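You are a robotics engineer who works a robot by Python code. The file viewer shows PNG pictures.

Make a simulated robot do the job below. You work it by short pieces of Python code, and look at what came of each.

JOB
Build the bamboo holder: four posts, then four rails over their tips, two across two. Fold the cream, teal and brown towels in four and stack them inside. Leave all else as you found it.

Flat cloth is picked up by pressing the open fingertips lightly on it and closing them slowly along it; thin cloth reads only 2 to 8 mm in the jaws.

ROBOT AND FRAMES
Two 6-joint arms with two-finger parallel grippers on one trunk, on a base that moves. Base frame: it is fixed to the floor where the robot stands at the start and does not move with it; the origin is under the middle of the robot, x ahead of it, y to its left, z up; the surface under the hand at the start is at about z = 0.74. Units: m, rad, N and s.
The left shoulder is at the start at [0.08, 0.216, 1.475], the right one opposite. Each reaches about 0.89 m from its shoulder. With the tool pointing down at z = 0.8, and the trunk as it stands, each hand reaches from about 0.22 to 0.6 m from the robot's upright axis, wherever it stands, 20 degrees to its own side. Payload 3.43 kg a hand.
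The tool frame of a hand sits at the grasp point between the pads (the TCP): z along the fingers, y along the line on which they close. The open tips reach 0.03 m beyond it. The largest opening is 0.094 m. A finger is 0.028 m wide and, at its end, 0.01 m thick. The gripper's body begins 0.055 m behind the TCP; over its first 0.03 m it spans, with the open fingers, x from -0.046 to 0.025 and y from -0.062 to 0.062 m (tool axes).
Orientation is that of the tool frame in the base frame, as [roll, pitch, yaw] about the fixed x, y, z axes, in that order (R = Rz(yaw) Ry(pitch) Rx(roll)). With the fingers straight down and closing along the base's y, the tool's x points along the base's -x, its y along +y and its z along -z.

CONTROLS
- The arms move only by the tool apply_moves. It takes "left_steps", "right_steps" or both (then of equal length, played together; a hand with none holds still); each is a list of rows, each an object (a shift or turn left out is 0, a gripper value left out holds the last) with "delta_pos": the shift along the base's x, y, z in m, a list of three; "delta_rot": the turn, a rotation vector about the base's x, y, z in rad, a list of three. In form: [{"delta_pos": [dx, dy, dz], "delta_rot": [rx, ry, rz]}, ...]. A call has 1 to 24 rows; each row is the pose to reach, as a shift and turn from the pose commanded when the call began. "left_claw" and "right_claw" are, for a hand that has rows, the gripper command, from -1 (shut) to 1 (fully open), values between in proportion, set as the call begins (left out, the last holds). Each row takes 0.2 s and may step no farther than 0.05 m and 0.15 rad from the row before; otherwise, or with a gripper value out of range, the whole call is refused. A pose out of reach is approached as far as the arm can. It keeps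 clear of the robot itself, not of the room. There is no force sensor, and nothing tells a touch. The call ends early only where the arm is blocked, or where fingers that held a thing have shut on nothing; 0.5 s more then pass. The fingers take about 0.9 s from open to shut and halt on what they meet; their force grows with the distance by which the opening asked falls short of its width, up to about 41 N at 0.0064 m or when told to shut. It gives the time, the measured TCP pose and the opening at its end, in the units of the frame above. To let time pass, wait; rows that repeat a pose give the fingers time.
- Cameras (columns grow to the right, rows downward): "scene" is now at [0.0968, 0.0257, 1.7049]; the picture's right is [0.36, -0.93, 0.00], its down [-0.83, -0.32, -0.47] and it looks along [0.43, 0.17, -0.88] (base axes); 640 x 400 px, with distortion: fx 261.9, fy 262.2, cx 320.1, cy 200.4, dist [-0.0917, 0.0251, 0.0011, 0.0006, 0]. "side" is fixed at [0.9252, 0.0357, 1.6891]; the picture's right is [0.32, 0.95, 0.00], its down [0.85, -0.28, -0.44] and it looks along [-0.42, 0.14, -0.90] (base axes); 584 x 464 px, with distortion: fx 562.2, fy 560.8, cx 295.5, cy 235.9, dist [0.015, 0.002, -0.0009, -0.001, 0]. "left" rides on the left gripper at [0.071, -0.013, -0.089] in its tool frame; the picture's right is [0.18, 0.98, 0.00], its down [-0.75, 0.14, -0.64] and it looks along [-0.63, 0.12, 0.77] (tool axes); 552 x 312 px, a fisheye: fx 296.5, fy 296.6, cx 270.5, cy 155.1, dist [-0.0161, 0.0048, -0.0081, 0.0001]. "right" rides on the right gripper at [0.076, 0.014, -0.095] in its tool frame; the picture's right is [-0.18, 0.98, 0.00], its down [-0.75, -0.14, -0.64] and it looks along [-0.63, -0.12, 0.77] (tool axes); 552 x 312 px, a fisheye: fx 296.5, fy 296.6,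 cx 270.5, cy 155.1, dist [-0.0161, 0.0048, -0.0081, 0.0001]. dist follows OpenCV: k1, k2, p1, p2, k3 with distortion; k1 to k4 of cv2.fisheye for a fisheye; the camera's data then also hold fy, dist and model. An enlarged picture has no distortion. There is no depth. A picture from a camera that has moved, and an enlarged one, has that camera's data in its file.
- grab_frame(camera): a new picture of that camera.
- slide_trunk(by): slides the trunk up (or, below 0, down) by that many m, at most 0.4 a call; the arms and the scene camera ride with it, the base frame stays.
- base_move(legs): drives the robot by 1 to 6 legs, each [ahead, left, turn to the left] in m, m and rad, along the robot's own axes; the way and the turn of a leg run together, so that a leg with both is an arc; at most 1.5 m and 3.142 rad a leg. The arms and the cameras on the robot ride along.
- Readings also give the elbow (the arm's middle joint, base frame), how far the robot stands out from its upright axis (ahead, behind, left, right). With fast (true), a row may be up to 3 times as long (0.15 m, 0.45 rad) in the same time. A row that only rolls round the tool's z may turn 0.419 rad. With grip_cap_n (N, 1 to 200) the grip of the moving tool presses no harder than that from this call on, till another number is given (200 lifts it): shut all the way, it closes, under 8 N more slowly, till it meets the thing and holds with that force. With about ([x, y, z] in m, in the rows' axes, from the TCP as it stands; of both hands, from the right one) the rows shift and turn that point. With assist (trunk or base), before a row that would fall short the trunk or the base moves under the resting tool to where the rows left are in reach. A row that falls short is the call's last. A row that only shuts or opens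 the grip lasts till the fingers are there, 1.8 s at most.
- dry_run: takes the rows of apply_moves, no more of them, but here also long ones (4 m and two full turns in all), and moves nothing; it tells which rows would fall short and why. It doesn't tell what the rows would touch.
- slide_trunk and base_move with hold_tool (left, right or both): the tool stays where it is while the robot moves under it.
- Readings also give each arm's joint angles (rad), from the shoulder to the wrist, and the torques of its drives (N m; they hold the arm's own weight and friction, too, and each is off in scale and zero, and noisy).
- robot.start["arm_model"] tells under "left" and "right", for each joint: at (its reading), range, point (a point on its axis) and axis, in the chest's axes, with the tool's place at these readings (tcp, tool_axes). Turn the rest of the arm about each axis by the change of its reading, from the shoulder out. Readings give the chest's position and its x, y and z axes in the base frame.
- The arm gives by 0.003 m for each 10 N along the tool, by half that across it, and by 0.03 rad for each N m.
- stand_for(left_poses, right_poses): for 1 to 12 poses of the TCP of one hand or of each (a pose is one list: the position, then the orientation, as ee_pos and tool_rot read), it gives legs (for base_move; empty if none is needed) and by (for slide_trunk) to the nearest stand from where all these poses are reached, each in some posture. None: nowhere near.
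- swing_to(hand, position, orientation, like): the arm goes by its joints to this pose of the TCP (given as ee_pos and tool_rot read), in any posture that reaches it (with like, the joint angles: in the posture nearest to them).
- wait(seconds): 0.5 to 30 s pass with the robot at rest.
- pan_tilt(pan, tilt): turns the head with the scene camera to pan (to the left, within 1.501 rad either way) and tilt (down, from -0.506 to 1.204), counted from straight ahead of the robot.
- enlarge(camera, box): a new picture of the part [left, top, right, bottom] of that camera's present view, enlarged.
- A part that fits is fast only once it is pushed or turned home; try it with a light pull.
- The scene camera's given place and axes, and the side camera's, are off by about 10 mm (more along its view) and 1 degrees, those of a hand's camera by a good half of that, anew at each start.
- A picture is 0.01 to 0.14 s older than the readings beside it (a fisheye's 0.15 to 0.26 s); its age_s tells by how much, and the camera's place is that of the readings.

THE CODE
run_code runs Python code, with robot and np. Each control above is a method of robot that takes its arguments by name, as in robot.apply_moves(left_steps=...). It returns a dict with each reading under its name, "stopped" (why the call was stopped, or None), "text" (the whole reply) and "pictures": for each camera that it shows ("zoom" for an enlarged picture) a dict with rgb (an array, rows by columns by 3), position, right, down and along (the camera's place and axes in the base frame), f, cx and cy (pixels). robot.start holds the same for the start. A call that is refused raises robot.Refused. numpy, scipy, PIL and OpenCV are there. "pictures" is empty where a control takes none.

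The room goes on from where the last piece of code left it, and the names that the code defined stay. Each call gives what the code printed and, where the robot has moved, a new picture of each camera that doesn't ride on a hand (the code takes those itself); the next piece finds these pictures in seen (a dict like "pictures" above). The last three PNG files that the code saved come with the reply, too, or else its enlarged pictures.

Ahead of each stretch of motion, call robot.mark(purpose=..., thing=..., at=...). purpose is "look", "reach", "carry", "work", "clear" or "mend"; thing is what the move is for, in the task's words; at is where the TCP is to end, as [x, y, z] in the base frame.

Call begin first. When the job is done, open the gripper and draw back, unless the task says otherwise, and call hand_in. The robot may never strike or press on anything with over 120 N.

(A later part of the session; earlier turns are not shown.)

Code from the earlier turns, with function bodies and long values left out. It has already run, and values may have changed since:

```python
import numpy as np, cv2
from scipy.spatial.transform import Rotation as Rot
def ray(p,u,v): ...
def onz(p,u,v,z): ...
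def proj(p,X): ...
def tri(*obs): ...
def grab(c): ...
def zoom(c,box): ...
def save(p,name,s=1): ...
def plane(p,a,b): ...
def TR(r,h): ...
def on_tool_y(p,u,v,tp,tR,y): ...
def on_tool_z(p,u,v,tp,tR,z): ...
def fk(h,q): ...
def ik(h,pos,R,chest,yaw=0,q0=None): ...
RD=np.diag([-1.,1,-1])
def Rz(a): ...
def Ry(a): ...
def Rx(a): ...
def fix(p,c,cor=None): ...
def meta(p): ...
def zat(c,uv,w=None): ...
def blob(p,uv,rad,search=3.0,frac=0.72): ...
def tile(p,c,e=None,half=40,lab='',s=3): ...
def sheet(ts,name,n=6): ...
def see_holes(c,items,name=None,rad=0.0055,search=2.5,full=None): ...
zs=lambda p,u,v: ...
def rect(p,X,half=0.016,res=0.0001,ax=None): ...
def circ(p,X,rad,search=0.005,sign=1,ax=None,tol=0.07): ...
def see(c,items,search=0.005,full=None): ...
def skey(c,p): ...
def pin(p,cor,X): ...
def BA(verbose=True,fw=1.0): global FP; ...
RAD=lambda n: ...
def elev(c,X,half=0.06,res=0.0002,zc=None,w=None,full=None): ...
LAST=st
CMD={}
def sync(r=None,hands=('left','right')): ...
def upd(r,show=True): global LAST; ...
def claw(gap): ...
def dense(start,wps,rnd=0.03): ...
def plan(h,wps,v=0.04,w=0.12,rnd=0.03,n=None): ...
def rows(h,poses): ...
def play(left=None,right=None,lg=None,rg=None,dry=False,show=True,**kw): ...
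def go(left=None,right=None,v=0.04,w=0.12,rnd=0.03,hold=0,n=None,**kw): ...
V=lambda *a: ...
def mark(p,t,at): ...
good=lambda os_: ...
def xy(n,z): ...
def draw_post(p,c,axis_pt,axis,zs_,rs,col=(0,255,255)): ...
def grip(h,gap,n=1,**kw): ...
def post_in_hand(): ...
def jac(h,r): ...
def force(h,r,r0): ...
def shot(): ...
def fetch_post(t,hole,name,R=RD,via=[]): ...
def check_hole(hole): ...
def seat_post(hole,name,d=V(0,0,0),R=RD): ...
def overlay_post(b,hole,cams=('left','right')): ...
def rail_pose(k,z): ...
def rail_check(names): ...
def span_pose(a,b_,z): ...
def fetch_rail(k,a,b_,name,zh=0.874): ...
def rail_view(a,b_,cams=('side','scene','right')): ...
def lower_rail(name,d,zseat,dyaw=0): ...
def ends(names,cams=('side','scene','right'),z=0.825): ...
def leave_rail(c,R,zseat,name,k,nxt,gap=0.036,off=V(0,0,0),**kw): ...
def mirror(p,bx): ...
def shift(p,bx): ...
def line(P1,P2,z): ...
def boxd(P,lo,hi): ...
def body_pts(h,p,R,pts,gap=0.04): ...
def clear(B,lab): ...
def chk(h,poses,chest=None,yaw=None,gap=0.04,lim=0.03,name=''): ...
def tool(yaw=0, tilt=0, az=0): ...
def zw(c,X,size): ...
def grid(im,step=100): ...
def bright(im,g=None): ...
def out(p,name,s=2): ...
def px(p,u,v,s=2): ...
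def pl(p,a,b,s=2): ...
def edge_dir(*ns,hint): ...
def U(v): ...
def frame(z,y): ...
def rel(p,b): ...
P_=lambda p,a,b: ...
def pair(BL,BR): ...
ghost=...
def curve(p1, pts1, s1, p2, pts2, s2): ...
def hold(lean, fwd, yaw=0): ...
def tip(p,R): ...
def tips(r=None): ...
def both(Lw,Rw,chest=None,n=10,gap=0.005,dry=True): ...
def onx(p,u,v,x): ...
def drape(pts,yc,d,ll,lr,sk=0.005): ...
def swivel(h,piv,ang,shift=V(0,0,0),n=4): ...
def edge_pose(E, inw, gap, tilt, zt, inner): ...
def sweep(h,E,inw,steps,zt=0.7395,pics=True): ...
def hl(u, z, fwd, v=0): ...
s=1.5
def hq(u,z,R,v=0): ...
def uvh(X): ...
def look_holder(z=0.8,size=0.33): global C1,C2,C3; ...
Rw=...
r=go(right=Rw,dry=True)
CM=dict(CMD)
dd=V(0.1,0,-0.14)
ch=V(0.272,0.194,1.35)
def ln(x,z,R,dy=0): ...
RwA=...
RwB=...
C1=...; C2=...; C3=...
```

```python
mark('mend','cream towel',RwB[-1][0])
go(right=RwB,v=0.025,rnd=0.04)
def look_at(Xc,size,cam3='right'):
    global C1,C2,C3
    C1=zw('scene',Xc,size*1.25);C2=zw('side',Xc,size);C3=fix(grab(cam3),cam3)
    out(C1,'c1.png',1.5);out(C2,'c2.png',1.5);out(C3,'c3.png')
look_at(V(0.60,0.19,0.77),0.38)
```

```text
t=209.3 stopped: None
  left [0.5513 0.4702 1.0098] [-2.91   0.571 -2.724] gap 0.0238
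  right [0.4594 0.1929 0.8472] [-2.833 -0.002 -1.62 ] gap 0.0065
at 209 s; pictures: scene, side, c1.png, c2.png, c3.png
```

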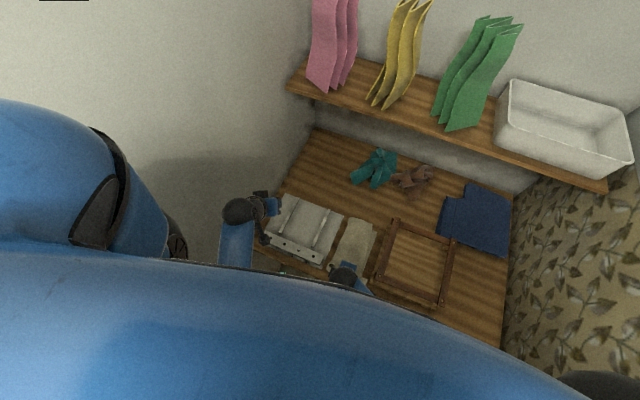

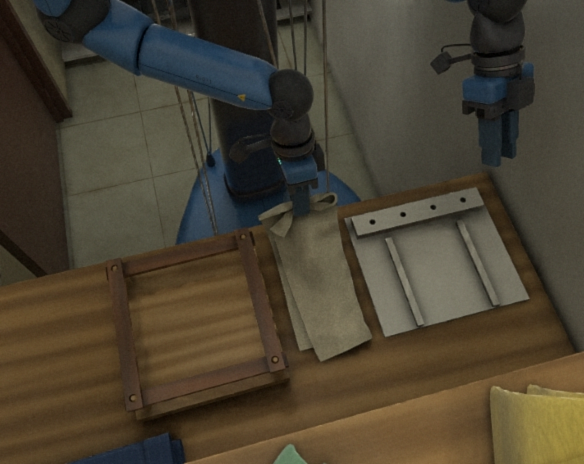

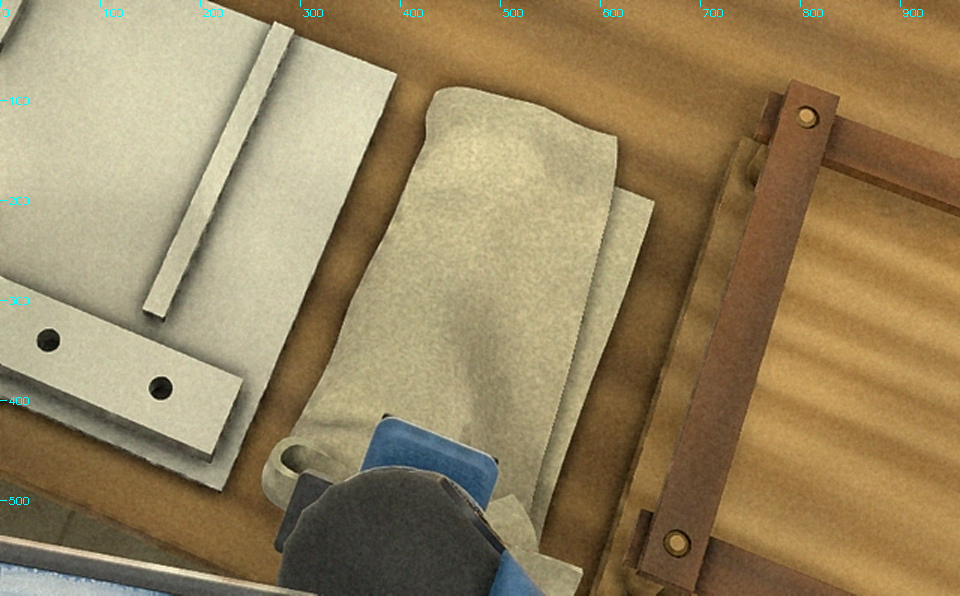

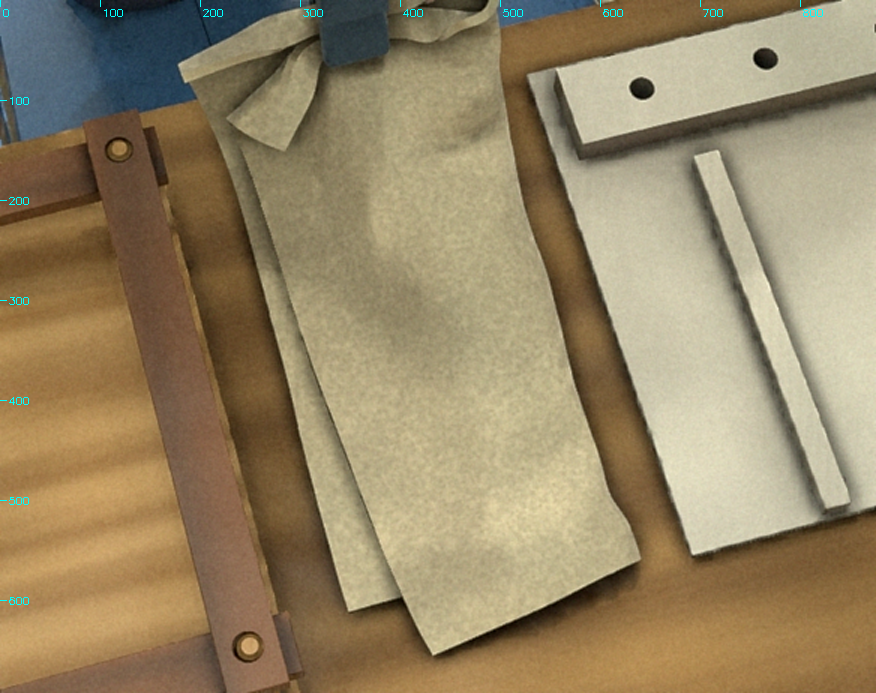

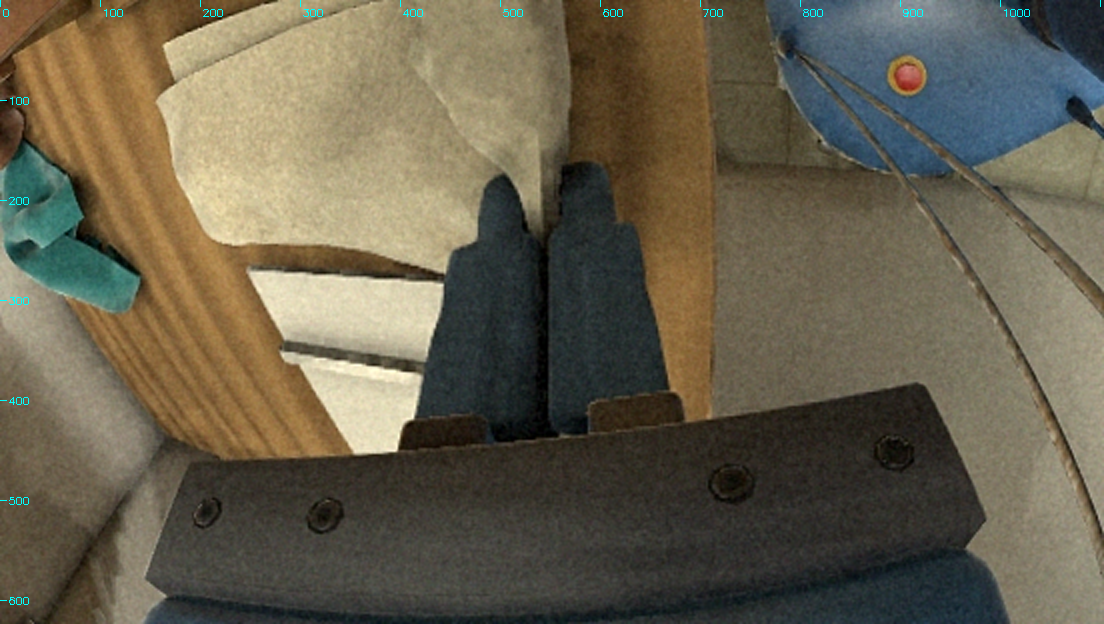

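```python
for n,a,b_ in [('C',(616,136),(434,655)),('D',(654,201),(349,611)),('spine',(435,91),(639,560)),('A',(583,569),(180,67)),('B',(514,495),(286,150))]:
    print(n,*tri(px(C1,*a,s),px(C2,*b_,s)))
def topview(cams,X,half,z,name,res=0.0004,marks=()):
    ims=[]
    for p in cams:
        im,P=rect(p,V(X[0],X[1],z),half,res);im=bright(im).copy();n=im.shape[0]//2
        for x in np.arange(np.ceil((X[0]-half)*20)/20,X[0]+half,0.05):
            r_=int(round(n-(x-X[0])/res));cv2.putText(im,'%.2f'%x,(2,r_+4),0,0.4,(0,255,255),1)
            for y in np.arange(np.ceil((X[1]-half)*20)/20,X[1]+half,0.05):
                c_=int(round(n-(y-X[1])/res));cv2.drawMarker(im,(c_,r_),(0,255,255),0,5,1);cv2.putText(im,'%.2f'%y,(c_-14,12),0,0.4,(0,255,255),1)
        for m in marks: cv2.circle(im,(int(n-(m[1]-X[1])/res),int(n-(m[0]-X[0])/res)),3,(255,0,0),-1)
        ims.append(im)
    save(np.hstack(ims),name)
topview([C1,C2],V(0.61,0.19),0.15,0.746,'t.png')
```

```text
C [0.7183 0.1451 0.7428] [0.0004, 0.0004]
D [0.6896 0.1174 0.7432] [0.0003, 0.0003]
spine [0.7087 0.2414 0.7465] [0.0003, 0.0003]
A [0.4727 0.1157 0.8464] [0.0005, 0.0005]
B [0.5039 0.1501 0.8048] [0.0009, 0.0009]
at 209 s; pictures: t.png
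```

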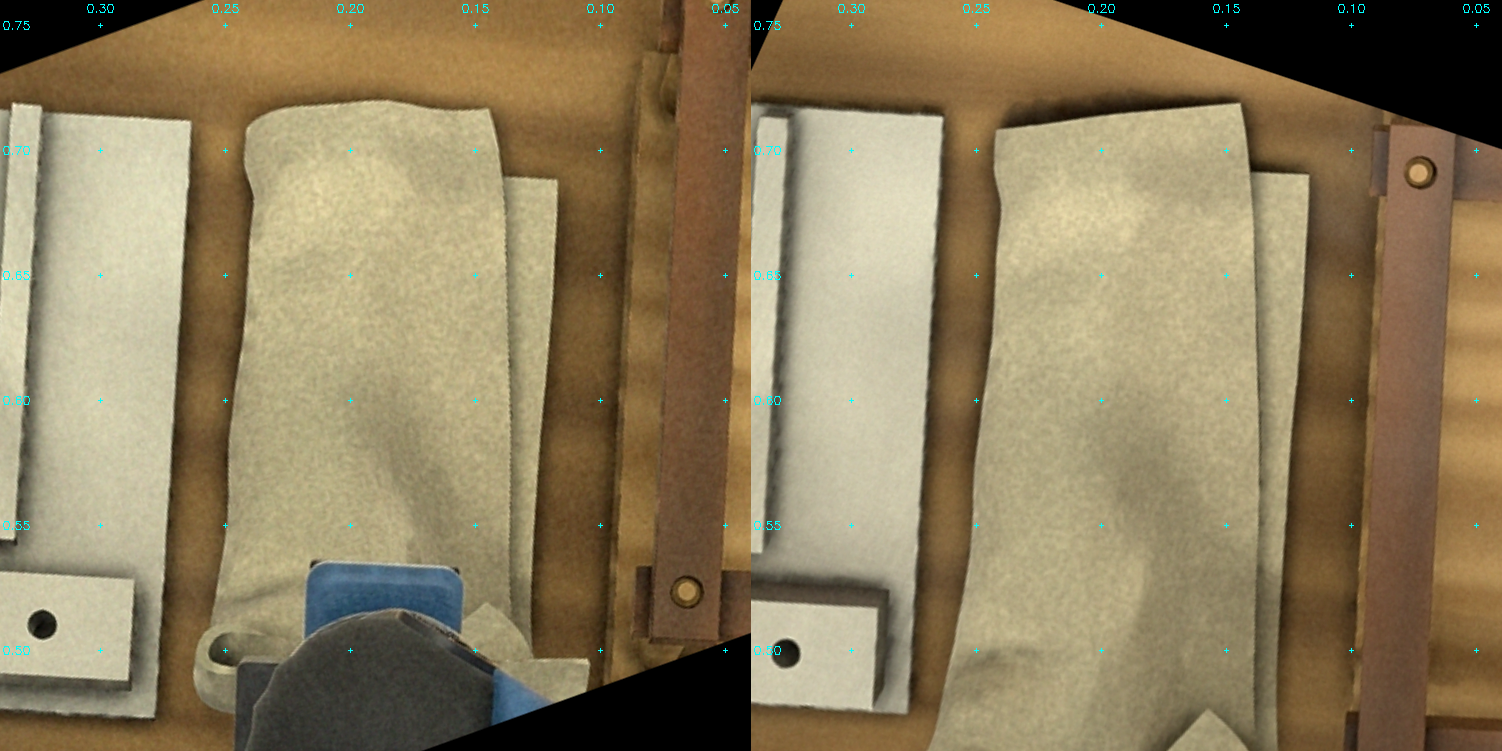

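```python
def edge_pose(E,inw,gap,tilt,zt,inner,flip=False,lean=0):
    a=np.arctan2(inw[1],inw[0]);t=np.radians(tilt);l=np.radians(lean)
    R=Rz(a-np.pi/2)@Rx(t)@Ry(l)@(Rz(np.pi) if flip else np.eye(3))@RD
    c=V(E[0],E[1],0)+inw*(inner-gap/2*np.cos(t));c[2]=zt+(gap/2+0.005)*np.sin(t)+0.013*abs(np.sin(l))
    return tip(c,R)
EC=V(0.7185,0.160,0);iC=U([-1,-0.05,0])
GC=edge_pose(EC,iC,0.046,8,0.7395,0.037,lean=8);print(GC[0],GC[1].T)
Rw=[ln(0.47,0.775,tool(87,15,-3))]
R2=[ln(0.455,0.83,tool(87,15,-3)),tip((0.52,0.10,0.95),tool(87,15,-3)),tip((0.56,-0.07,1.0),tool(87,18,-3))]
Lw=[(V(0.66,0.28,1.0),tool(70,10)),(GC[0]+V(0,0,0.16),GC[1])]
CM=dict(CMD);CMD['right']=Rw[-1];both(Lw,R2,dry=False,gap=0.046);CMD.update(CM)
ch=V(0.172,0.194,1.38)
pair(chk('left',[GC],ch,gap=0.046),chk('right',[(R2[-1][0]-V(0,0,0.11),R2[-1][1])],ch))
```

```text
[0.7082 0.1637 0.7746] [[ 0.0688 -0.9881  0.1378]
 [-0.989  -0.0495  0.1392]
 [-0.1307 -0.1459 -0.9806]]
 left ik err 0.000 q end [-0.41  0.53  0.    0.97  0.19 -1.56  2.04] {}
 right ik err 0.000 q end [ 0.18 -0.28  0.    2.26  0.04 -1.67 -1.69] {}
  arms apart 0.066 at 4
 left ik err 0.000 q end [-0.41  0.59  0.    0.69  0.19 -1.35  2.  ] {'holder': (0.019, 'cam'), 'table': (0.019, 'finger')}
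 right ik err 0.000 q end [ 0.18 -0.28  0.    2.26  0.04 -1.67 -1.69] {}
  arms apart 0.192 at 0
at 209 s; pictures: none, as the robot has not moved
```

```python
mark('mend','cream towel',GC[0])
go(right=Rw,v=0.025,show=False)
go(right=[CMD['right']],n=1,rg=0.04,show=False)
Lw=[(V(0.66,0.28,1.0),tool(70,10)),(GC[0]+V(0,0,0.145),GC[1])]
go(left=Lw,right=R2,v=0.04,w=0.14,lg=0.046,show=False)
r=upd(robot.slide_trunk(by=-0.11));sync()
C3=zw('left',V(0.70,0.16,0.745),0.13);out(ghost(C3,'left',*GC,0.046),'c3.png',1.5)
C1=zw('scene',V(0.58,0.19,0.75),0.45);out(C1,'c1.png',1.5);C2=zw('side',V(0.58,0.19,0.75),0.38);out(C2,'c2.png',1.5)
```

```text
t=215.8 stopped: None
  left [0.7115 0.1637 0.8088] [ 3.002 -0.141 -1.501] gap 0.0458
  right [ 0.5544 -0.0699  0.9179] [-2.833  0.    -1.621] gap 0.0405
at 216 s; pictures: scene, side, c3.png, c1.png, c2.png
```

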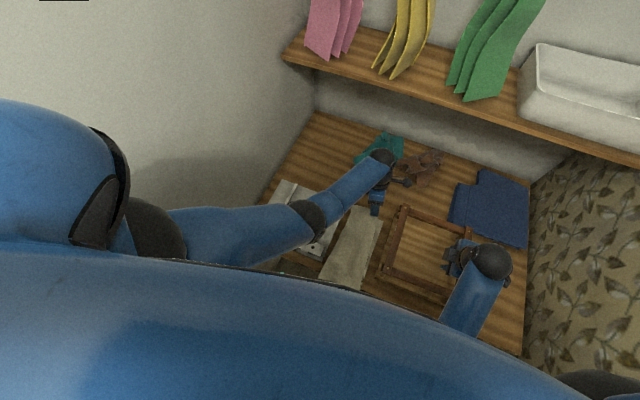

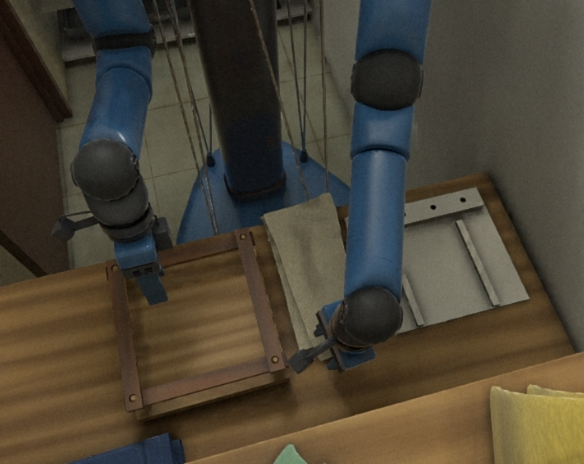

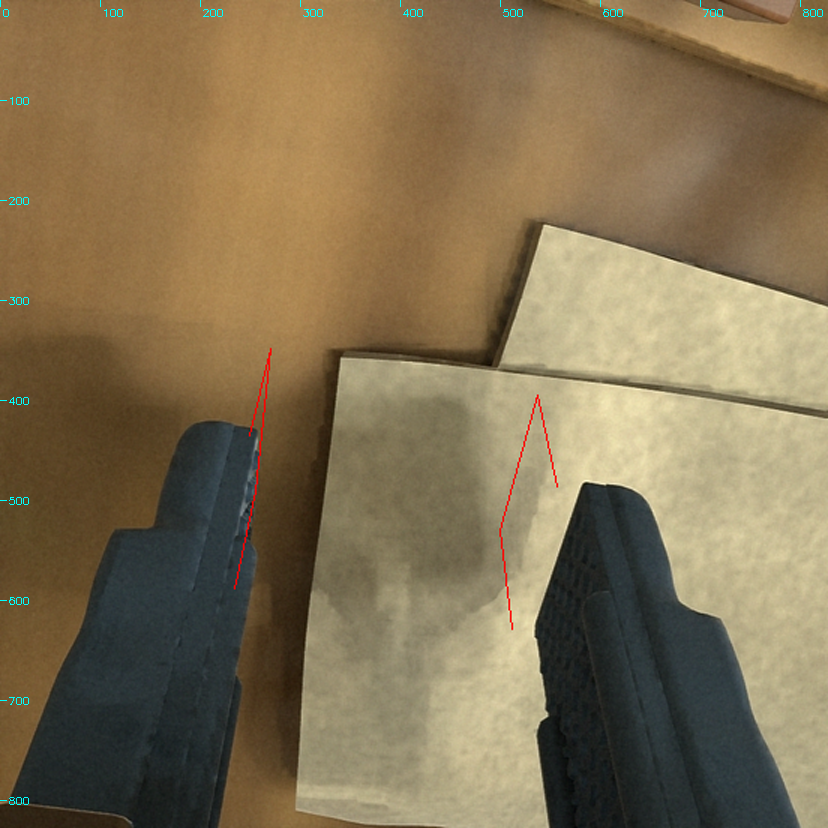

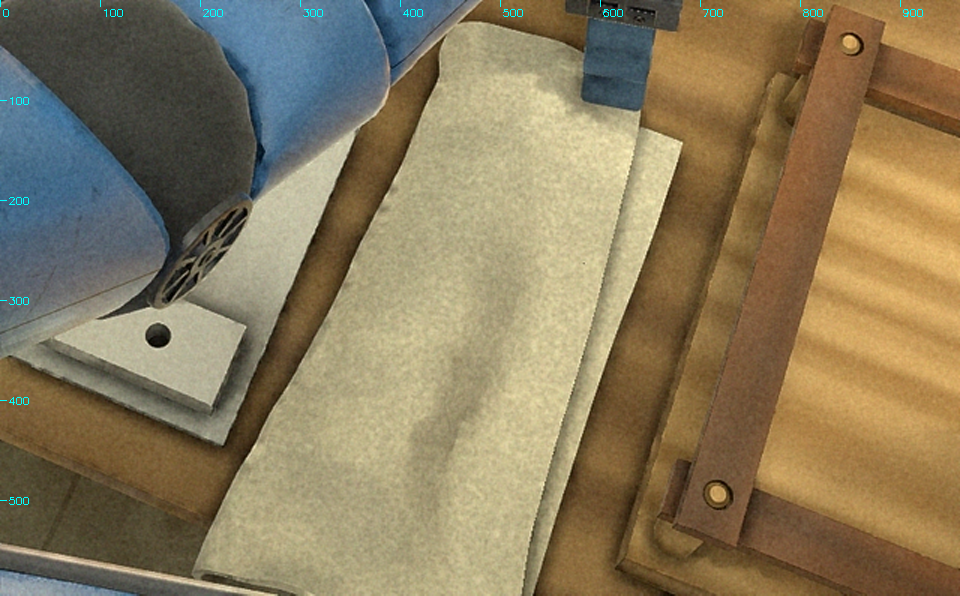

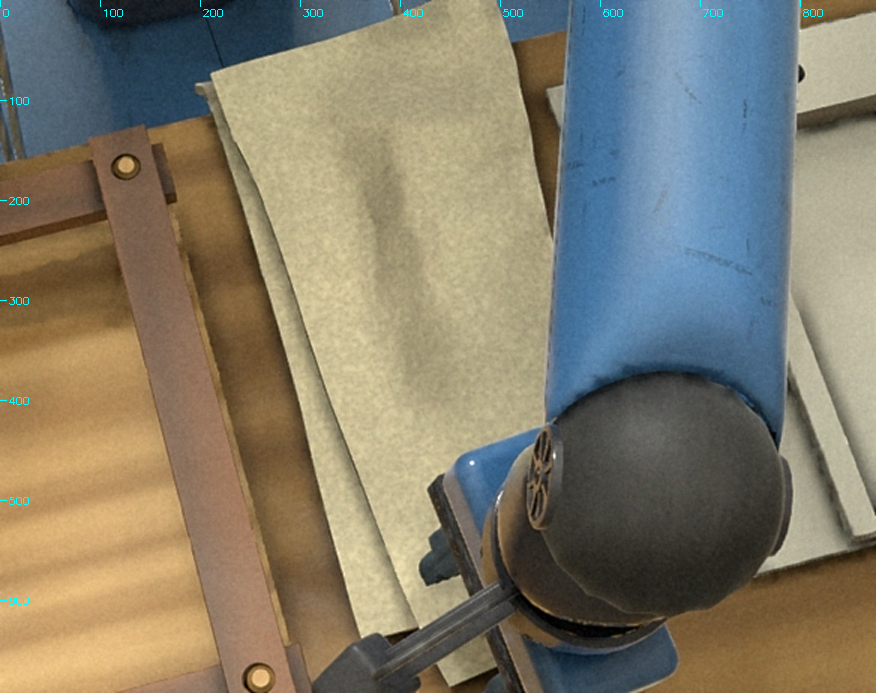

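```python
look_at(V(0.66,0.2,0.745),0.55,'left')
```

```text
at 216 s; pictures: c1.png, c2.png, c3.png
```

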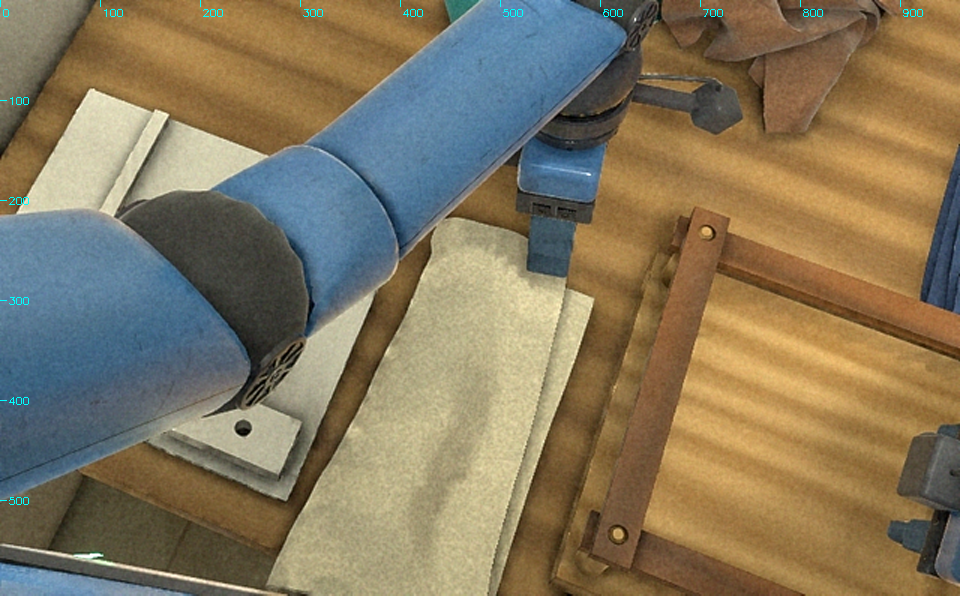

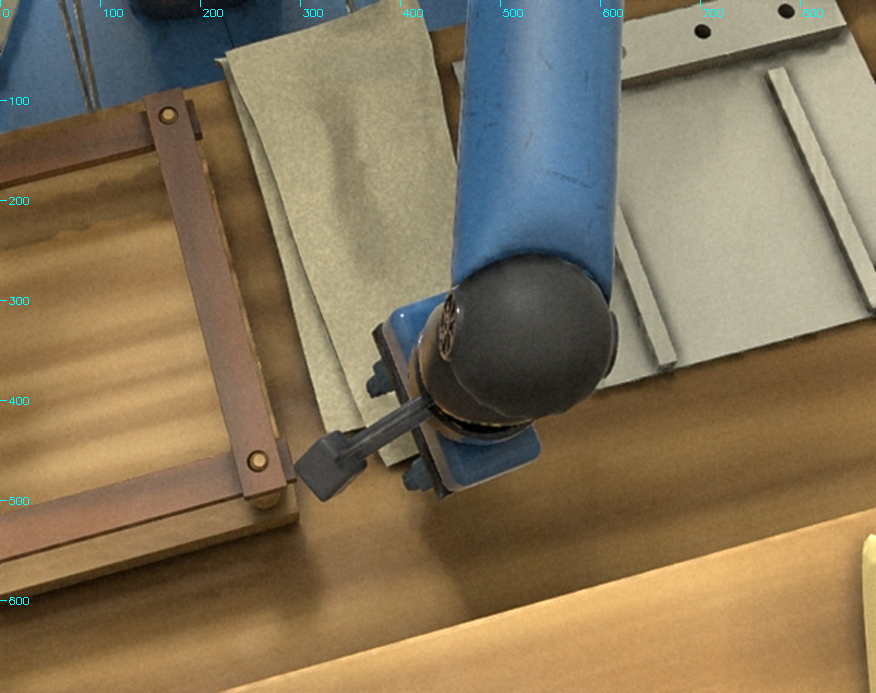

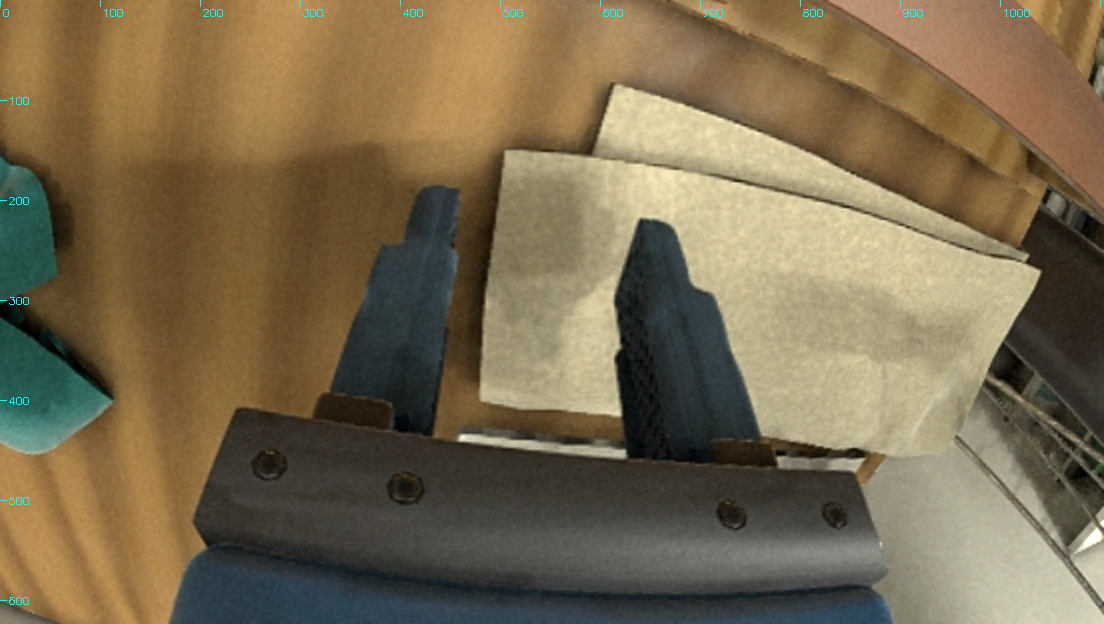

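```python
def sweep(h,E,inw,steps,zt=0.7395,pics=True,n=2,**kw):
    ims=[]
    for gap,tilt,inner in steps:
        G=edge_pose(E,inw,max(gap,0.01),tilt,zt,inner,**kw)
        go(**{h:[G],h[0]+'g':gap},n=n,show=False);print(gap,LAST[h+'_finger_gap'],(np.array(LAST[h+'_ee_pos'])-G[0]).round(4))
        if pics: ims.append(bright(zoom(h,[200,30,350,180])['rgb']))
    if pics: save(np.hstack(ims),'c3.png')
print(EC,iC,GC[0])
mark('mend','cream towel',GC[0])
go(left=[GC],n=3)
out(fix(grab('left'),'left'),'c1.png')
```

```text
[0.7185 0.16   0.    ] [-0.9988 -0.0499  0.    ] [0.7082 0.1637 0.7746]
t=216.8 stopped: None
  left [0.7083 0.1638 0.7761] [ 3.002 -0.141 -1.501] gap 0.0457
  right [ 0.5543 -0.0697  0.9177] [-2.834  0.    -1.621] gap 0.0405
at 217 s; pictures: scene, side, c1.png
```

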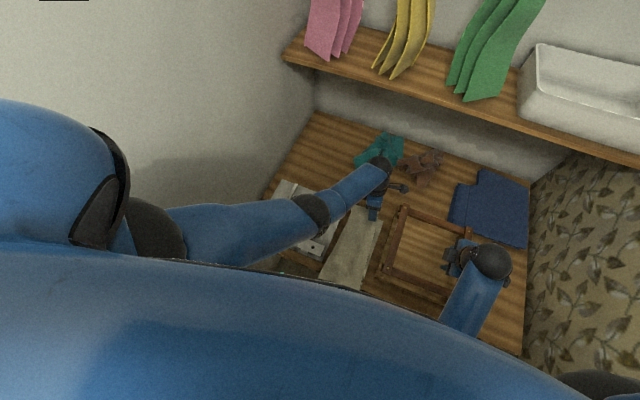

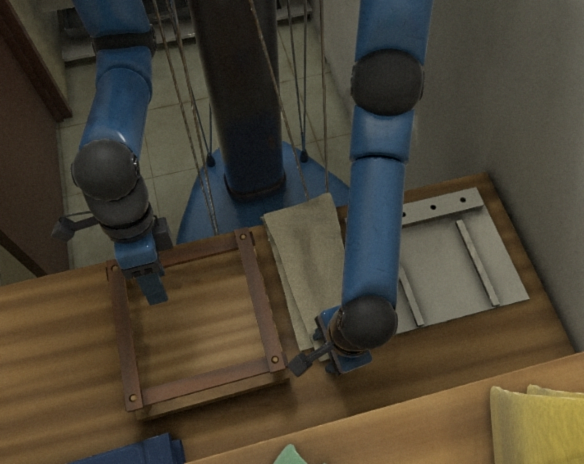

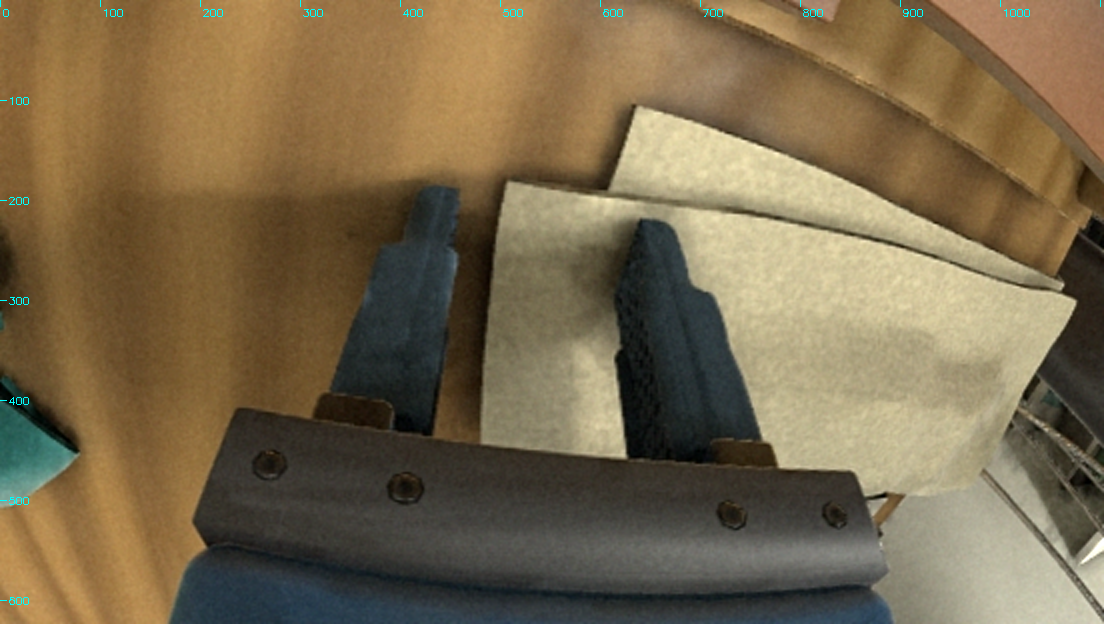

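```python
sweep('left',EC,iC,[(0.030,11,0.031),(0.016,13,0.024),(0,14,0.020)],lean=8)
out(fix(grab('left'),'left'),'c1.png')
```

```text
0.03 0.0298 [ 0.0001 -0.0001  0.0013]
0.016 0.0161 [-0.0011 -0.0006  0.0017]
0 0.0076 [-0.0025  0.      0.0028]
at 220 s; pictures: scene, side, c3.png, c1.png
```

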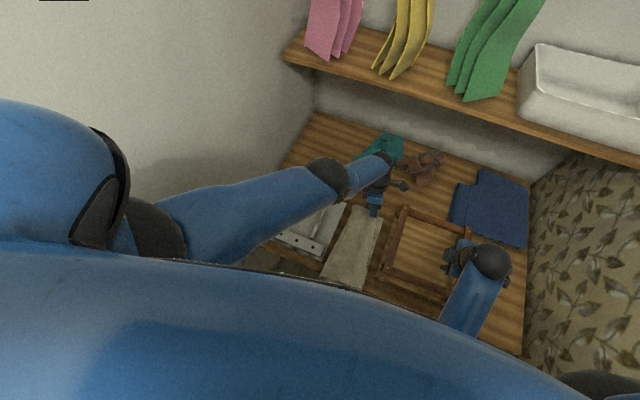

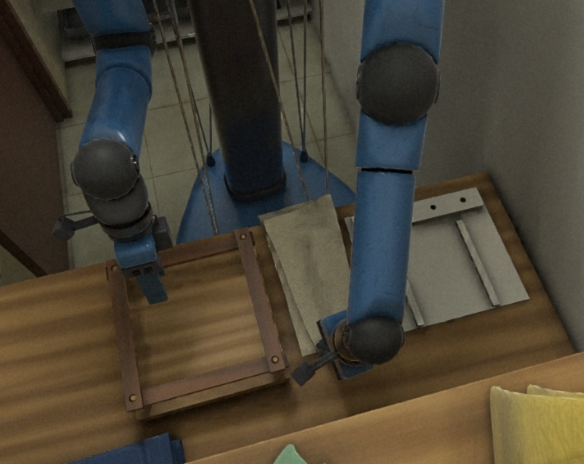

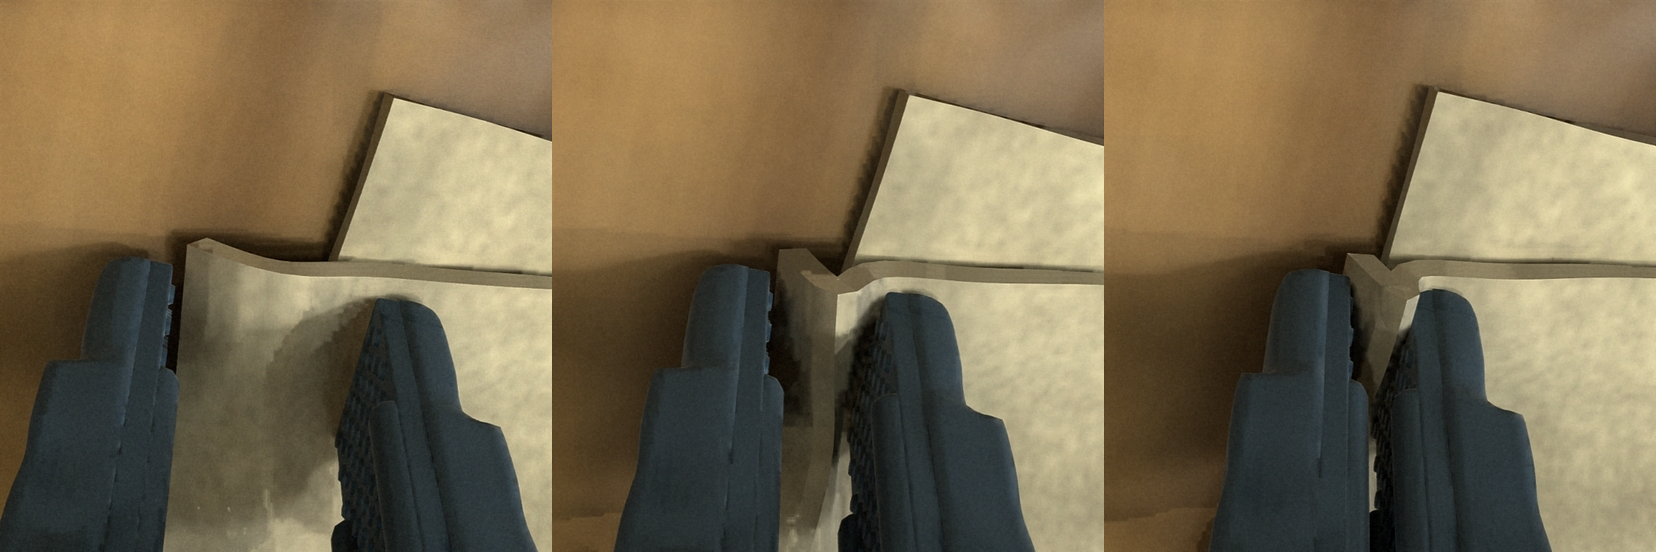

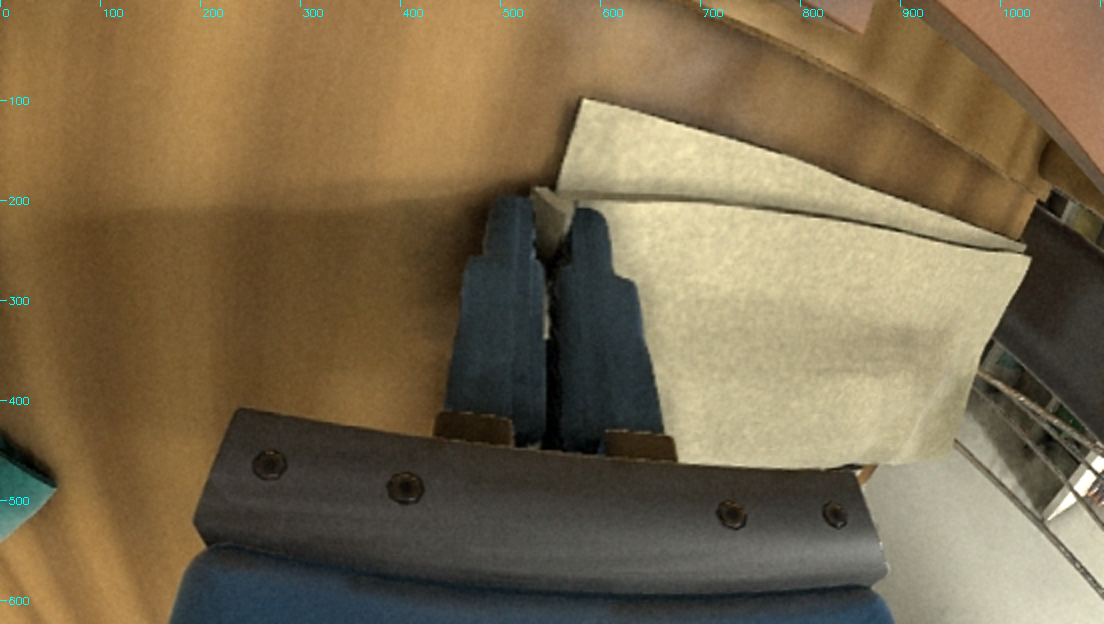

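```python
print(tips(), Rot.from_matrix(CMD['left'][1]).as_euler('xyz',degrees=True))
R0=CMD['left'][1]
W=[tip((0.698,0.170,0.765),R0),tip((0.685,0.20,0.815),hold(8,-5,-10))]
print(Rot.from_matrix(R0.T@W[1][1]).magnitude())
chk('left',plan('left',W,n=4),gap=0.008)
mark('mend','cream towel',W[-1][0])
go(left=W,v=0.025)
look_at(V(0.66,0.2,0.77),0.45,'left')
```

```text
{'left': array([0.7007, 0.1592, 0.7466]), 'right': array([ 0.5625, -0.0703,  0.889 ])} [165.8679  -7.7609 -85.1903]
0.4161534694969451
 left ik err 0.051 q end [-0.5   0.99  0.    0.03 -0.11 -1.34  1.95] {}
t=221.4 stopped: None
  left [0.6867 0.1958 0.8441] [ 3.049  0.143 -1.752] gap 0.0043
  right [ 0.5541 -0.0698  0.9173] [-2.834  0.    -1.621] gap 0.0405
at 221 s; pictures: scene, side, c1.png, c2.png, c3.png
```

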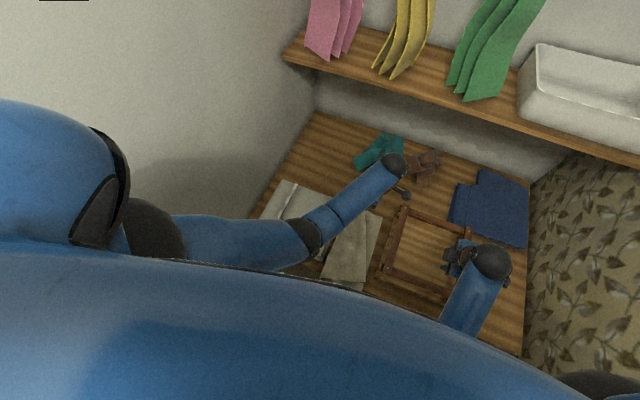

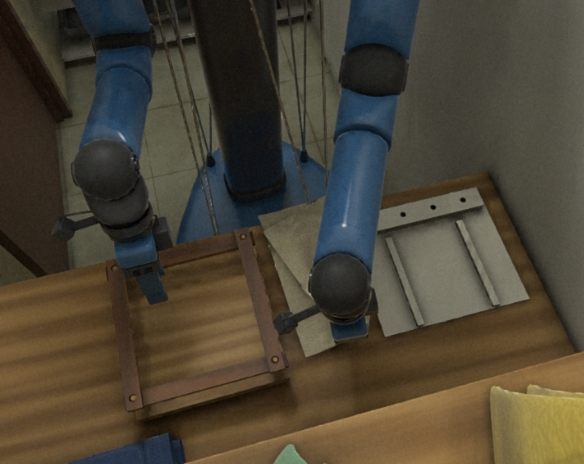

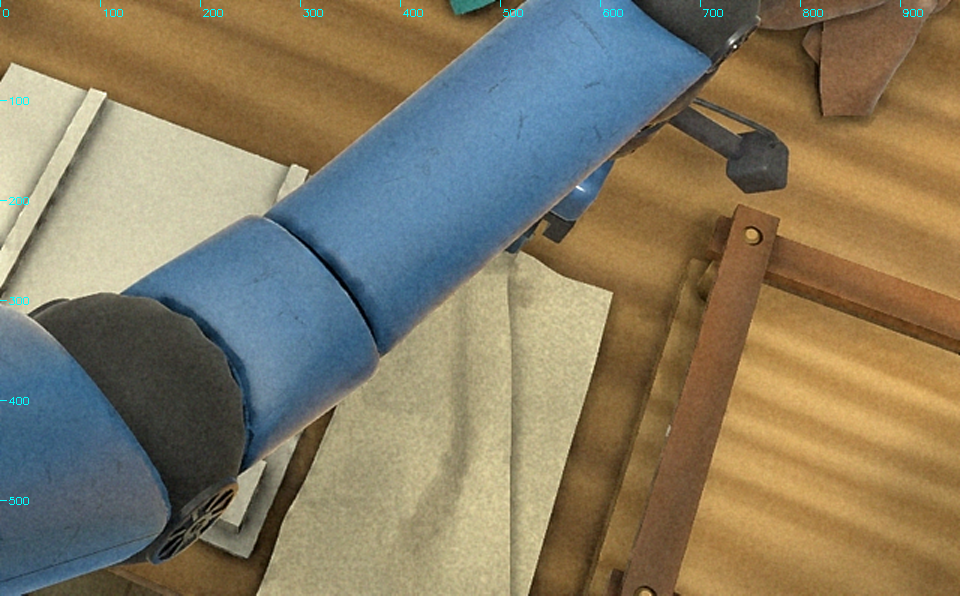

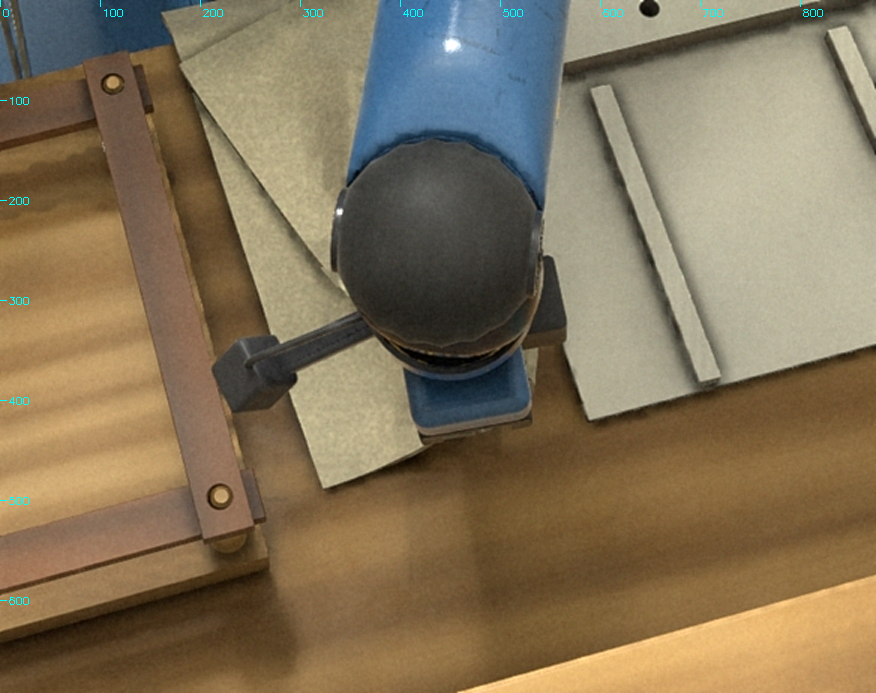

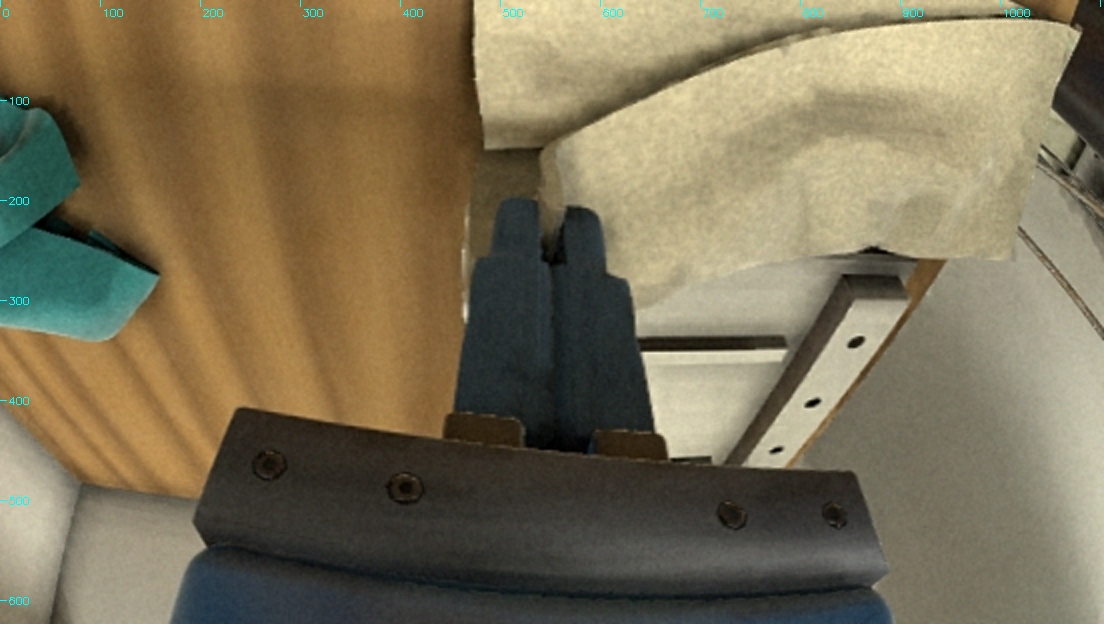

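```python
print(LAST['chest position'],LAST['robot x, y, heading'])
ch=V(0.271,0.194,1.38)
def holdy(lean,fwd,yaw):
    # like hold(), but the yaw is about the fingers, so lean and fwd stay in base axes
    return Ry(np.radians(-fwd))@Rx(np.radians(lean))@Rz(np.radians(yaw)+np.pi/2)@RD
LW=[tip((0.675,0.27,0.865),holdy(5,0,-70)),tip((0.69,0.36,0.85),holdy(5,0,-130)),tip((0.715,0.425,0.80),holdy(5,5,-179))]
B=chk('left',plan('left',LW,n=14),ch,gap=0.005,lim=0.05)
```

```text
[0.1712, 0.1941, 1.3806] [0.1717, 0.1946, -0.007]
 left ik err 0.000 q end [-0.01 -0.04  0.    1.78 -0.09 -1.65 -1.55] {'lwall': (0.044, 'cam')}
at 221 s; pictures: none, as the robot has not moved
```

```python
mark('mend','cream towel',LW[-1][0])
keep=CMD['left']
r=robot.base_move(legs=[[0.095,0,0]],hold_tool='left');upd(r);sync()
print(LAST['robot x, y, heading'],LAST['chest position'],CMD['left'][0]-keep[0])
d=go(left=LW,dry=True)
if 'every row' in d['text']:
    go(left=LW,v=0.03,w=0.2 if False else 0.14)
look_at(V(0.64,0.27,0.77),0.6,'left')
```

```text
t=224.1 stopped: None
  left [0.6852 0.1956 0.8443] [ 3.053  0.136 -1.758] gap 0.0043
  right [ 0.6477 -0.0703  0.9176] [-2.834  0.    -1.621] gap 0.0405
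[0.2661, 0.1926, -0.004] [0.2644, 0.1936, 1.3806] [-0.0016  0.0002 -0.0003]
every row is in reach
t=229.1 stopped: None
  left [0.7125 0.4227 0.8297] [ 3.051 -0.084  1.594] gap 0.0044
  right [ 0.6483 -0.0702  0.9174] [-2.834  0.    -1.621] gap 0.0405
at 229 s; pictures: scene, side, c1.png, c2.png, c3.png
```

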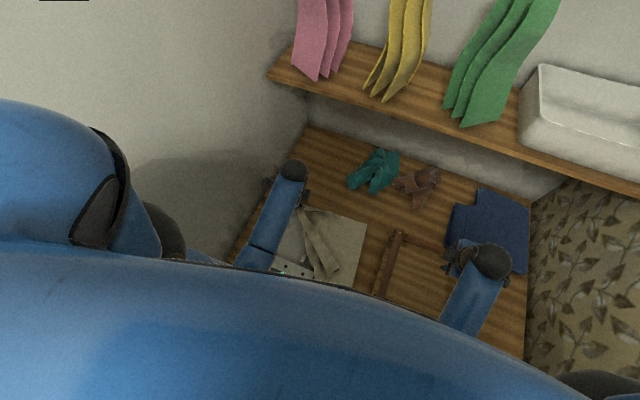

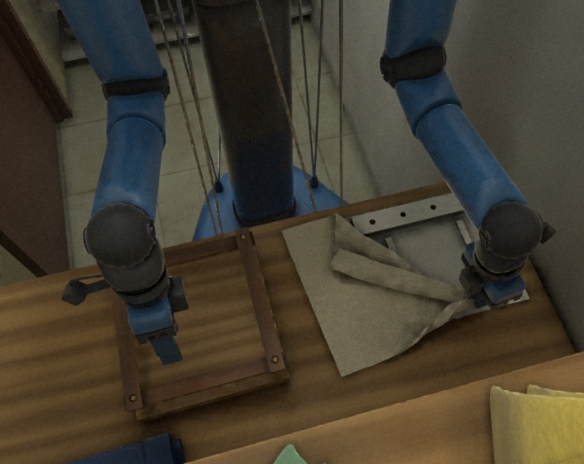

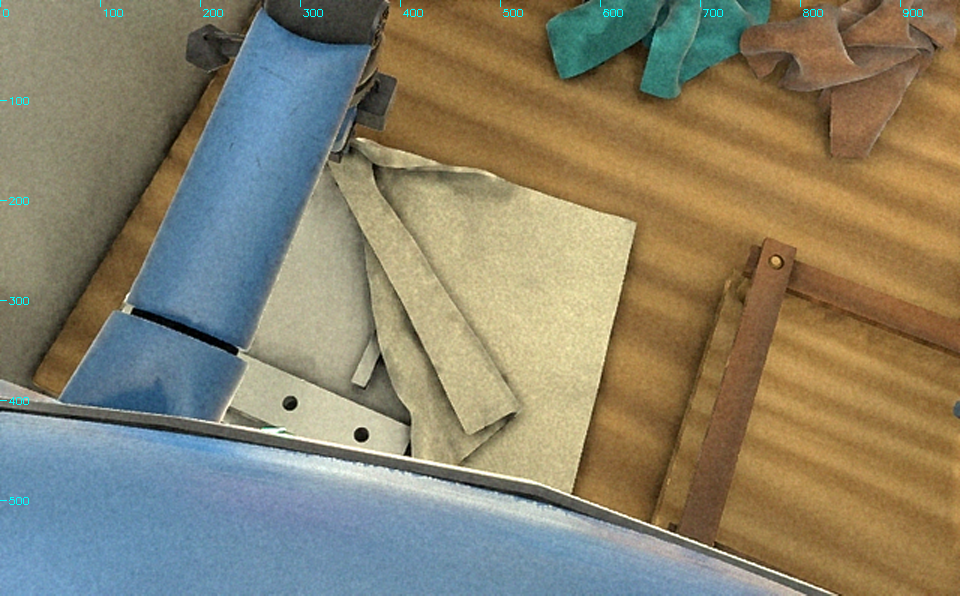

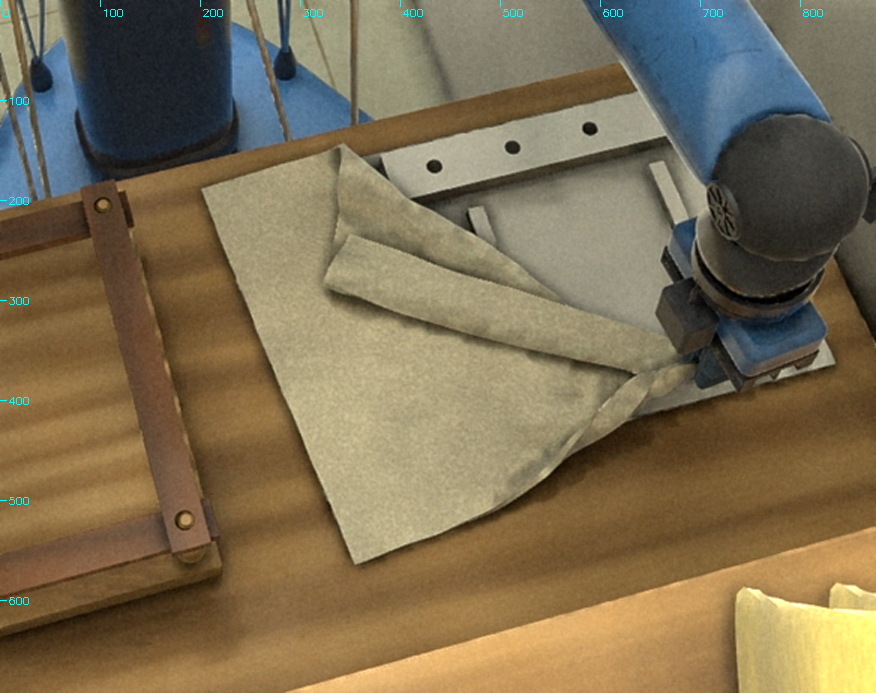

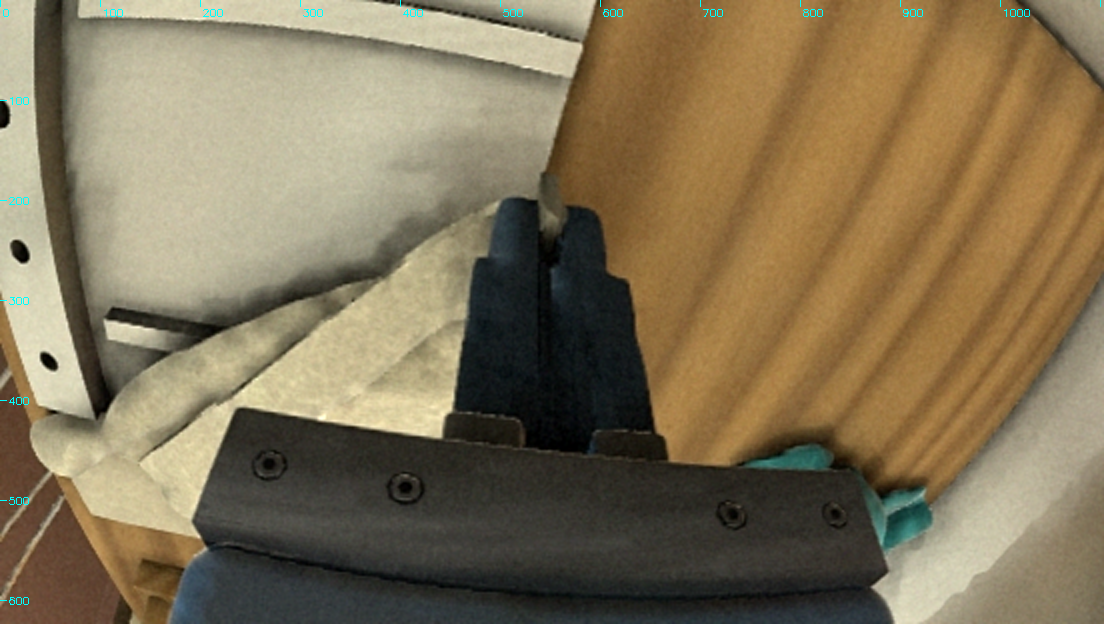

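```python
D1=onz(*px(C1,636,222,1.5),0.745);D2=onz(*px(C2,356,563,1.5),0.745);A2=onz(*px(C2,202,188,1.5),0.745)
print(D1,D2,A2,np.linalg.norm(D2-A2),tri(px(C1,636,222,1.5),px(C2,356,563,1.5)))
E2=onz(*px(C2,450,526,1.5),0.745);print(E2,(E2-D2)/np.linalg.norm(E2-D2),(A2-D2)/np.linalg.norm(A2-D2))
print(np.linalg.norm(tips()['left']-D2))
```

```text
[0.7537 0.1695 0.745 ] [0.753 0.17  0.745] [0.461  0.1581 0.745 ] 0.2922681516427055 (array([0.7532, 0.1697, 0.7462]), [0.0002, 0.0002])
[0.7499 0.2372 0.745 ] [-0.0462  0.9989  0.    ] [-0.9992 -0.0408  0.    ]
0.2638232151770946
at 229 s; pictures: none, as the robot has not moved
```

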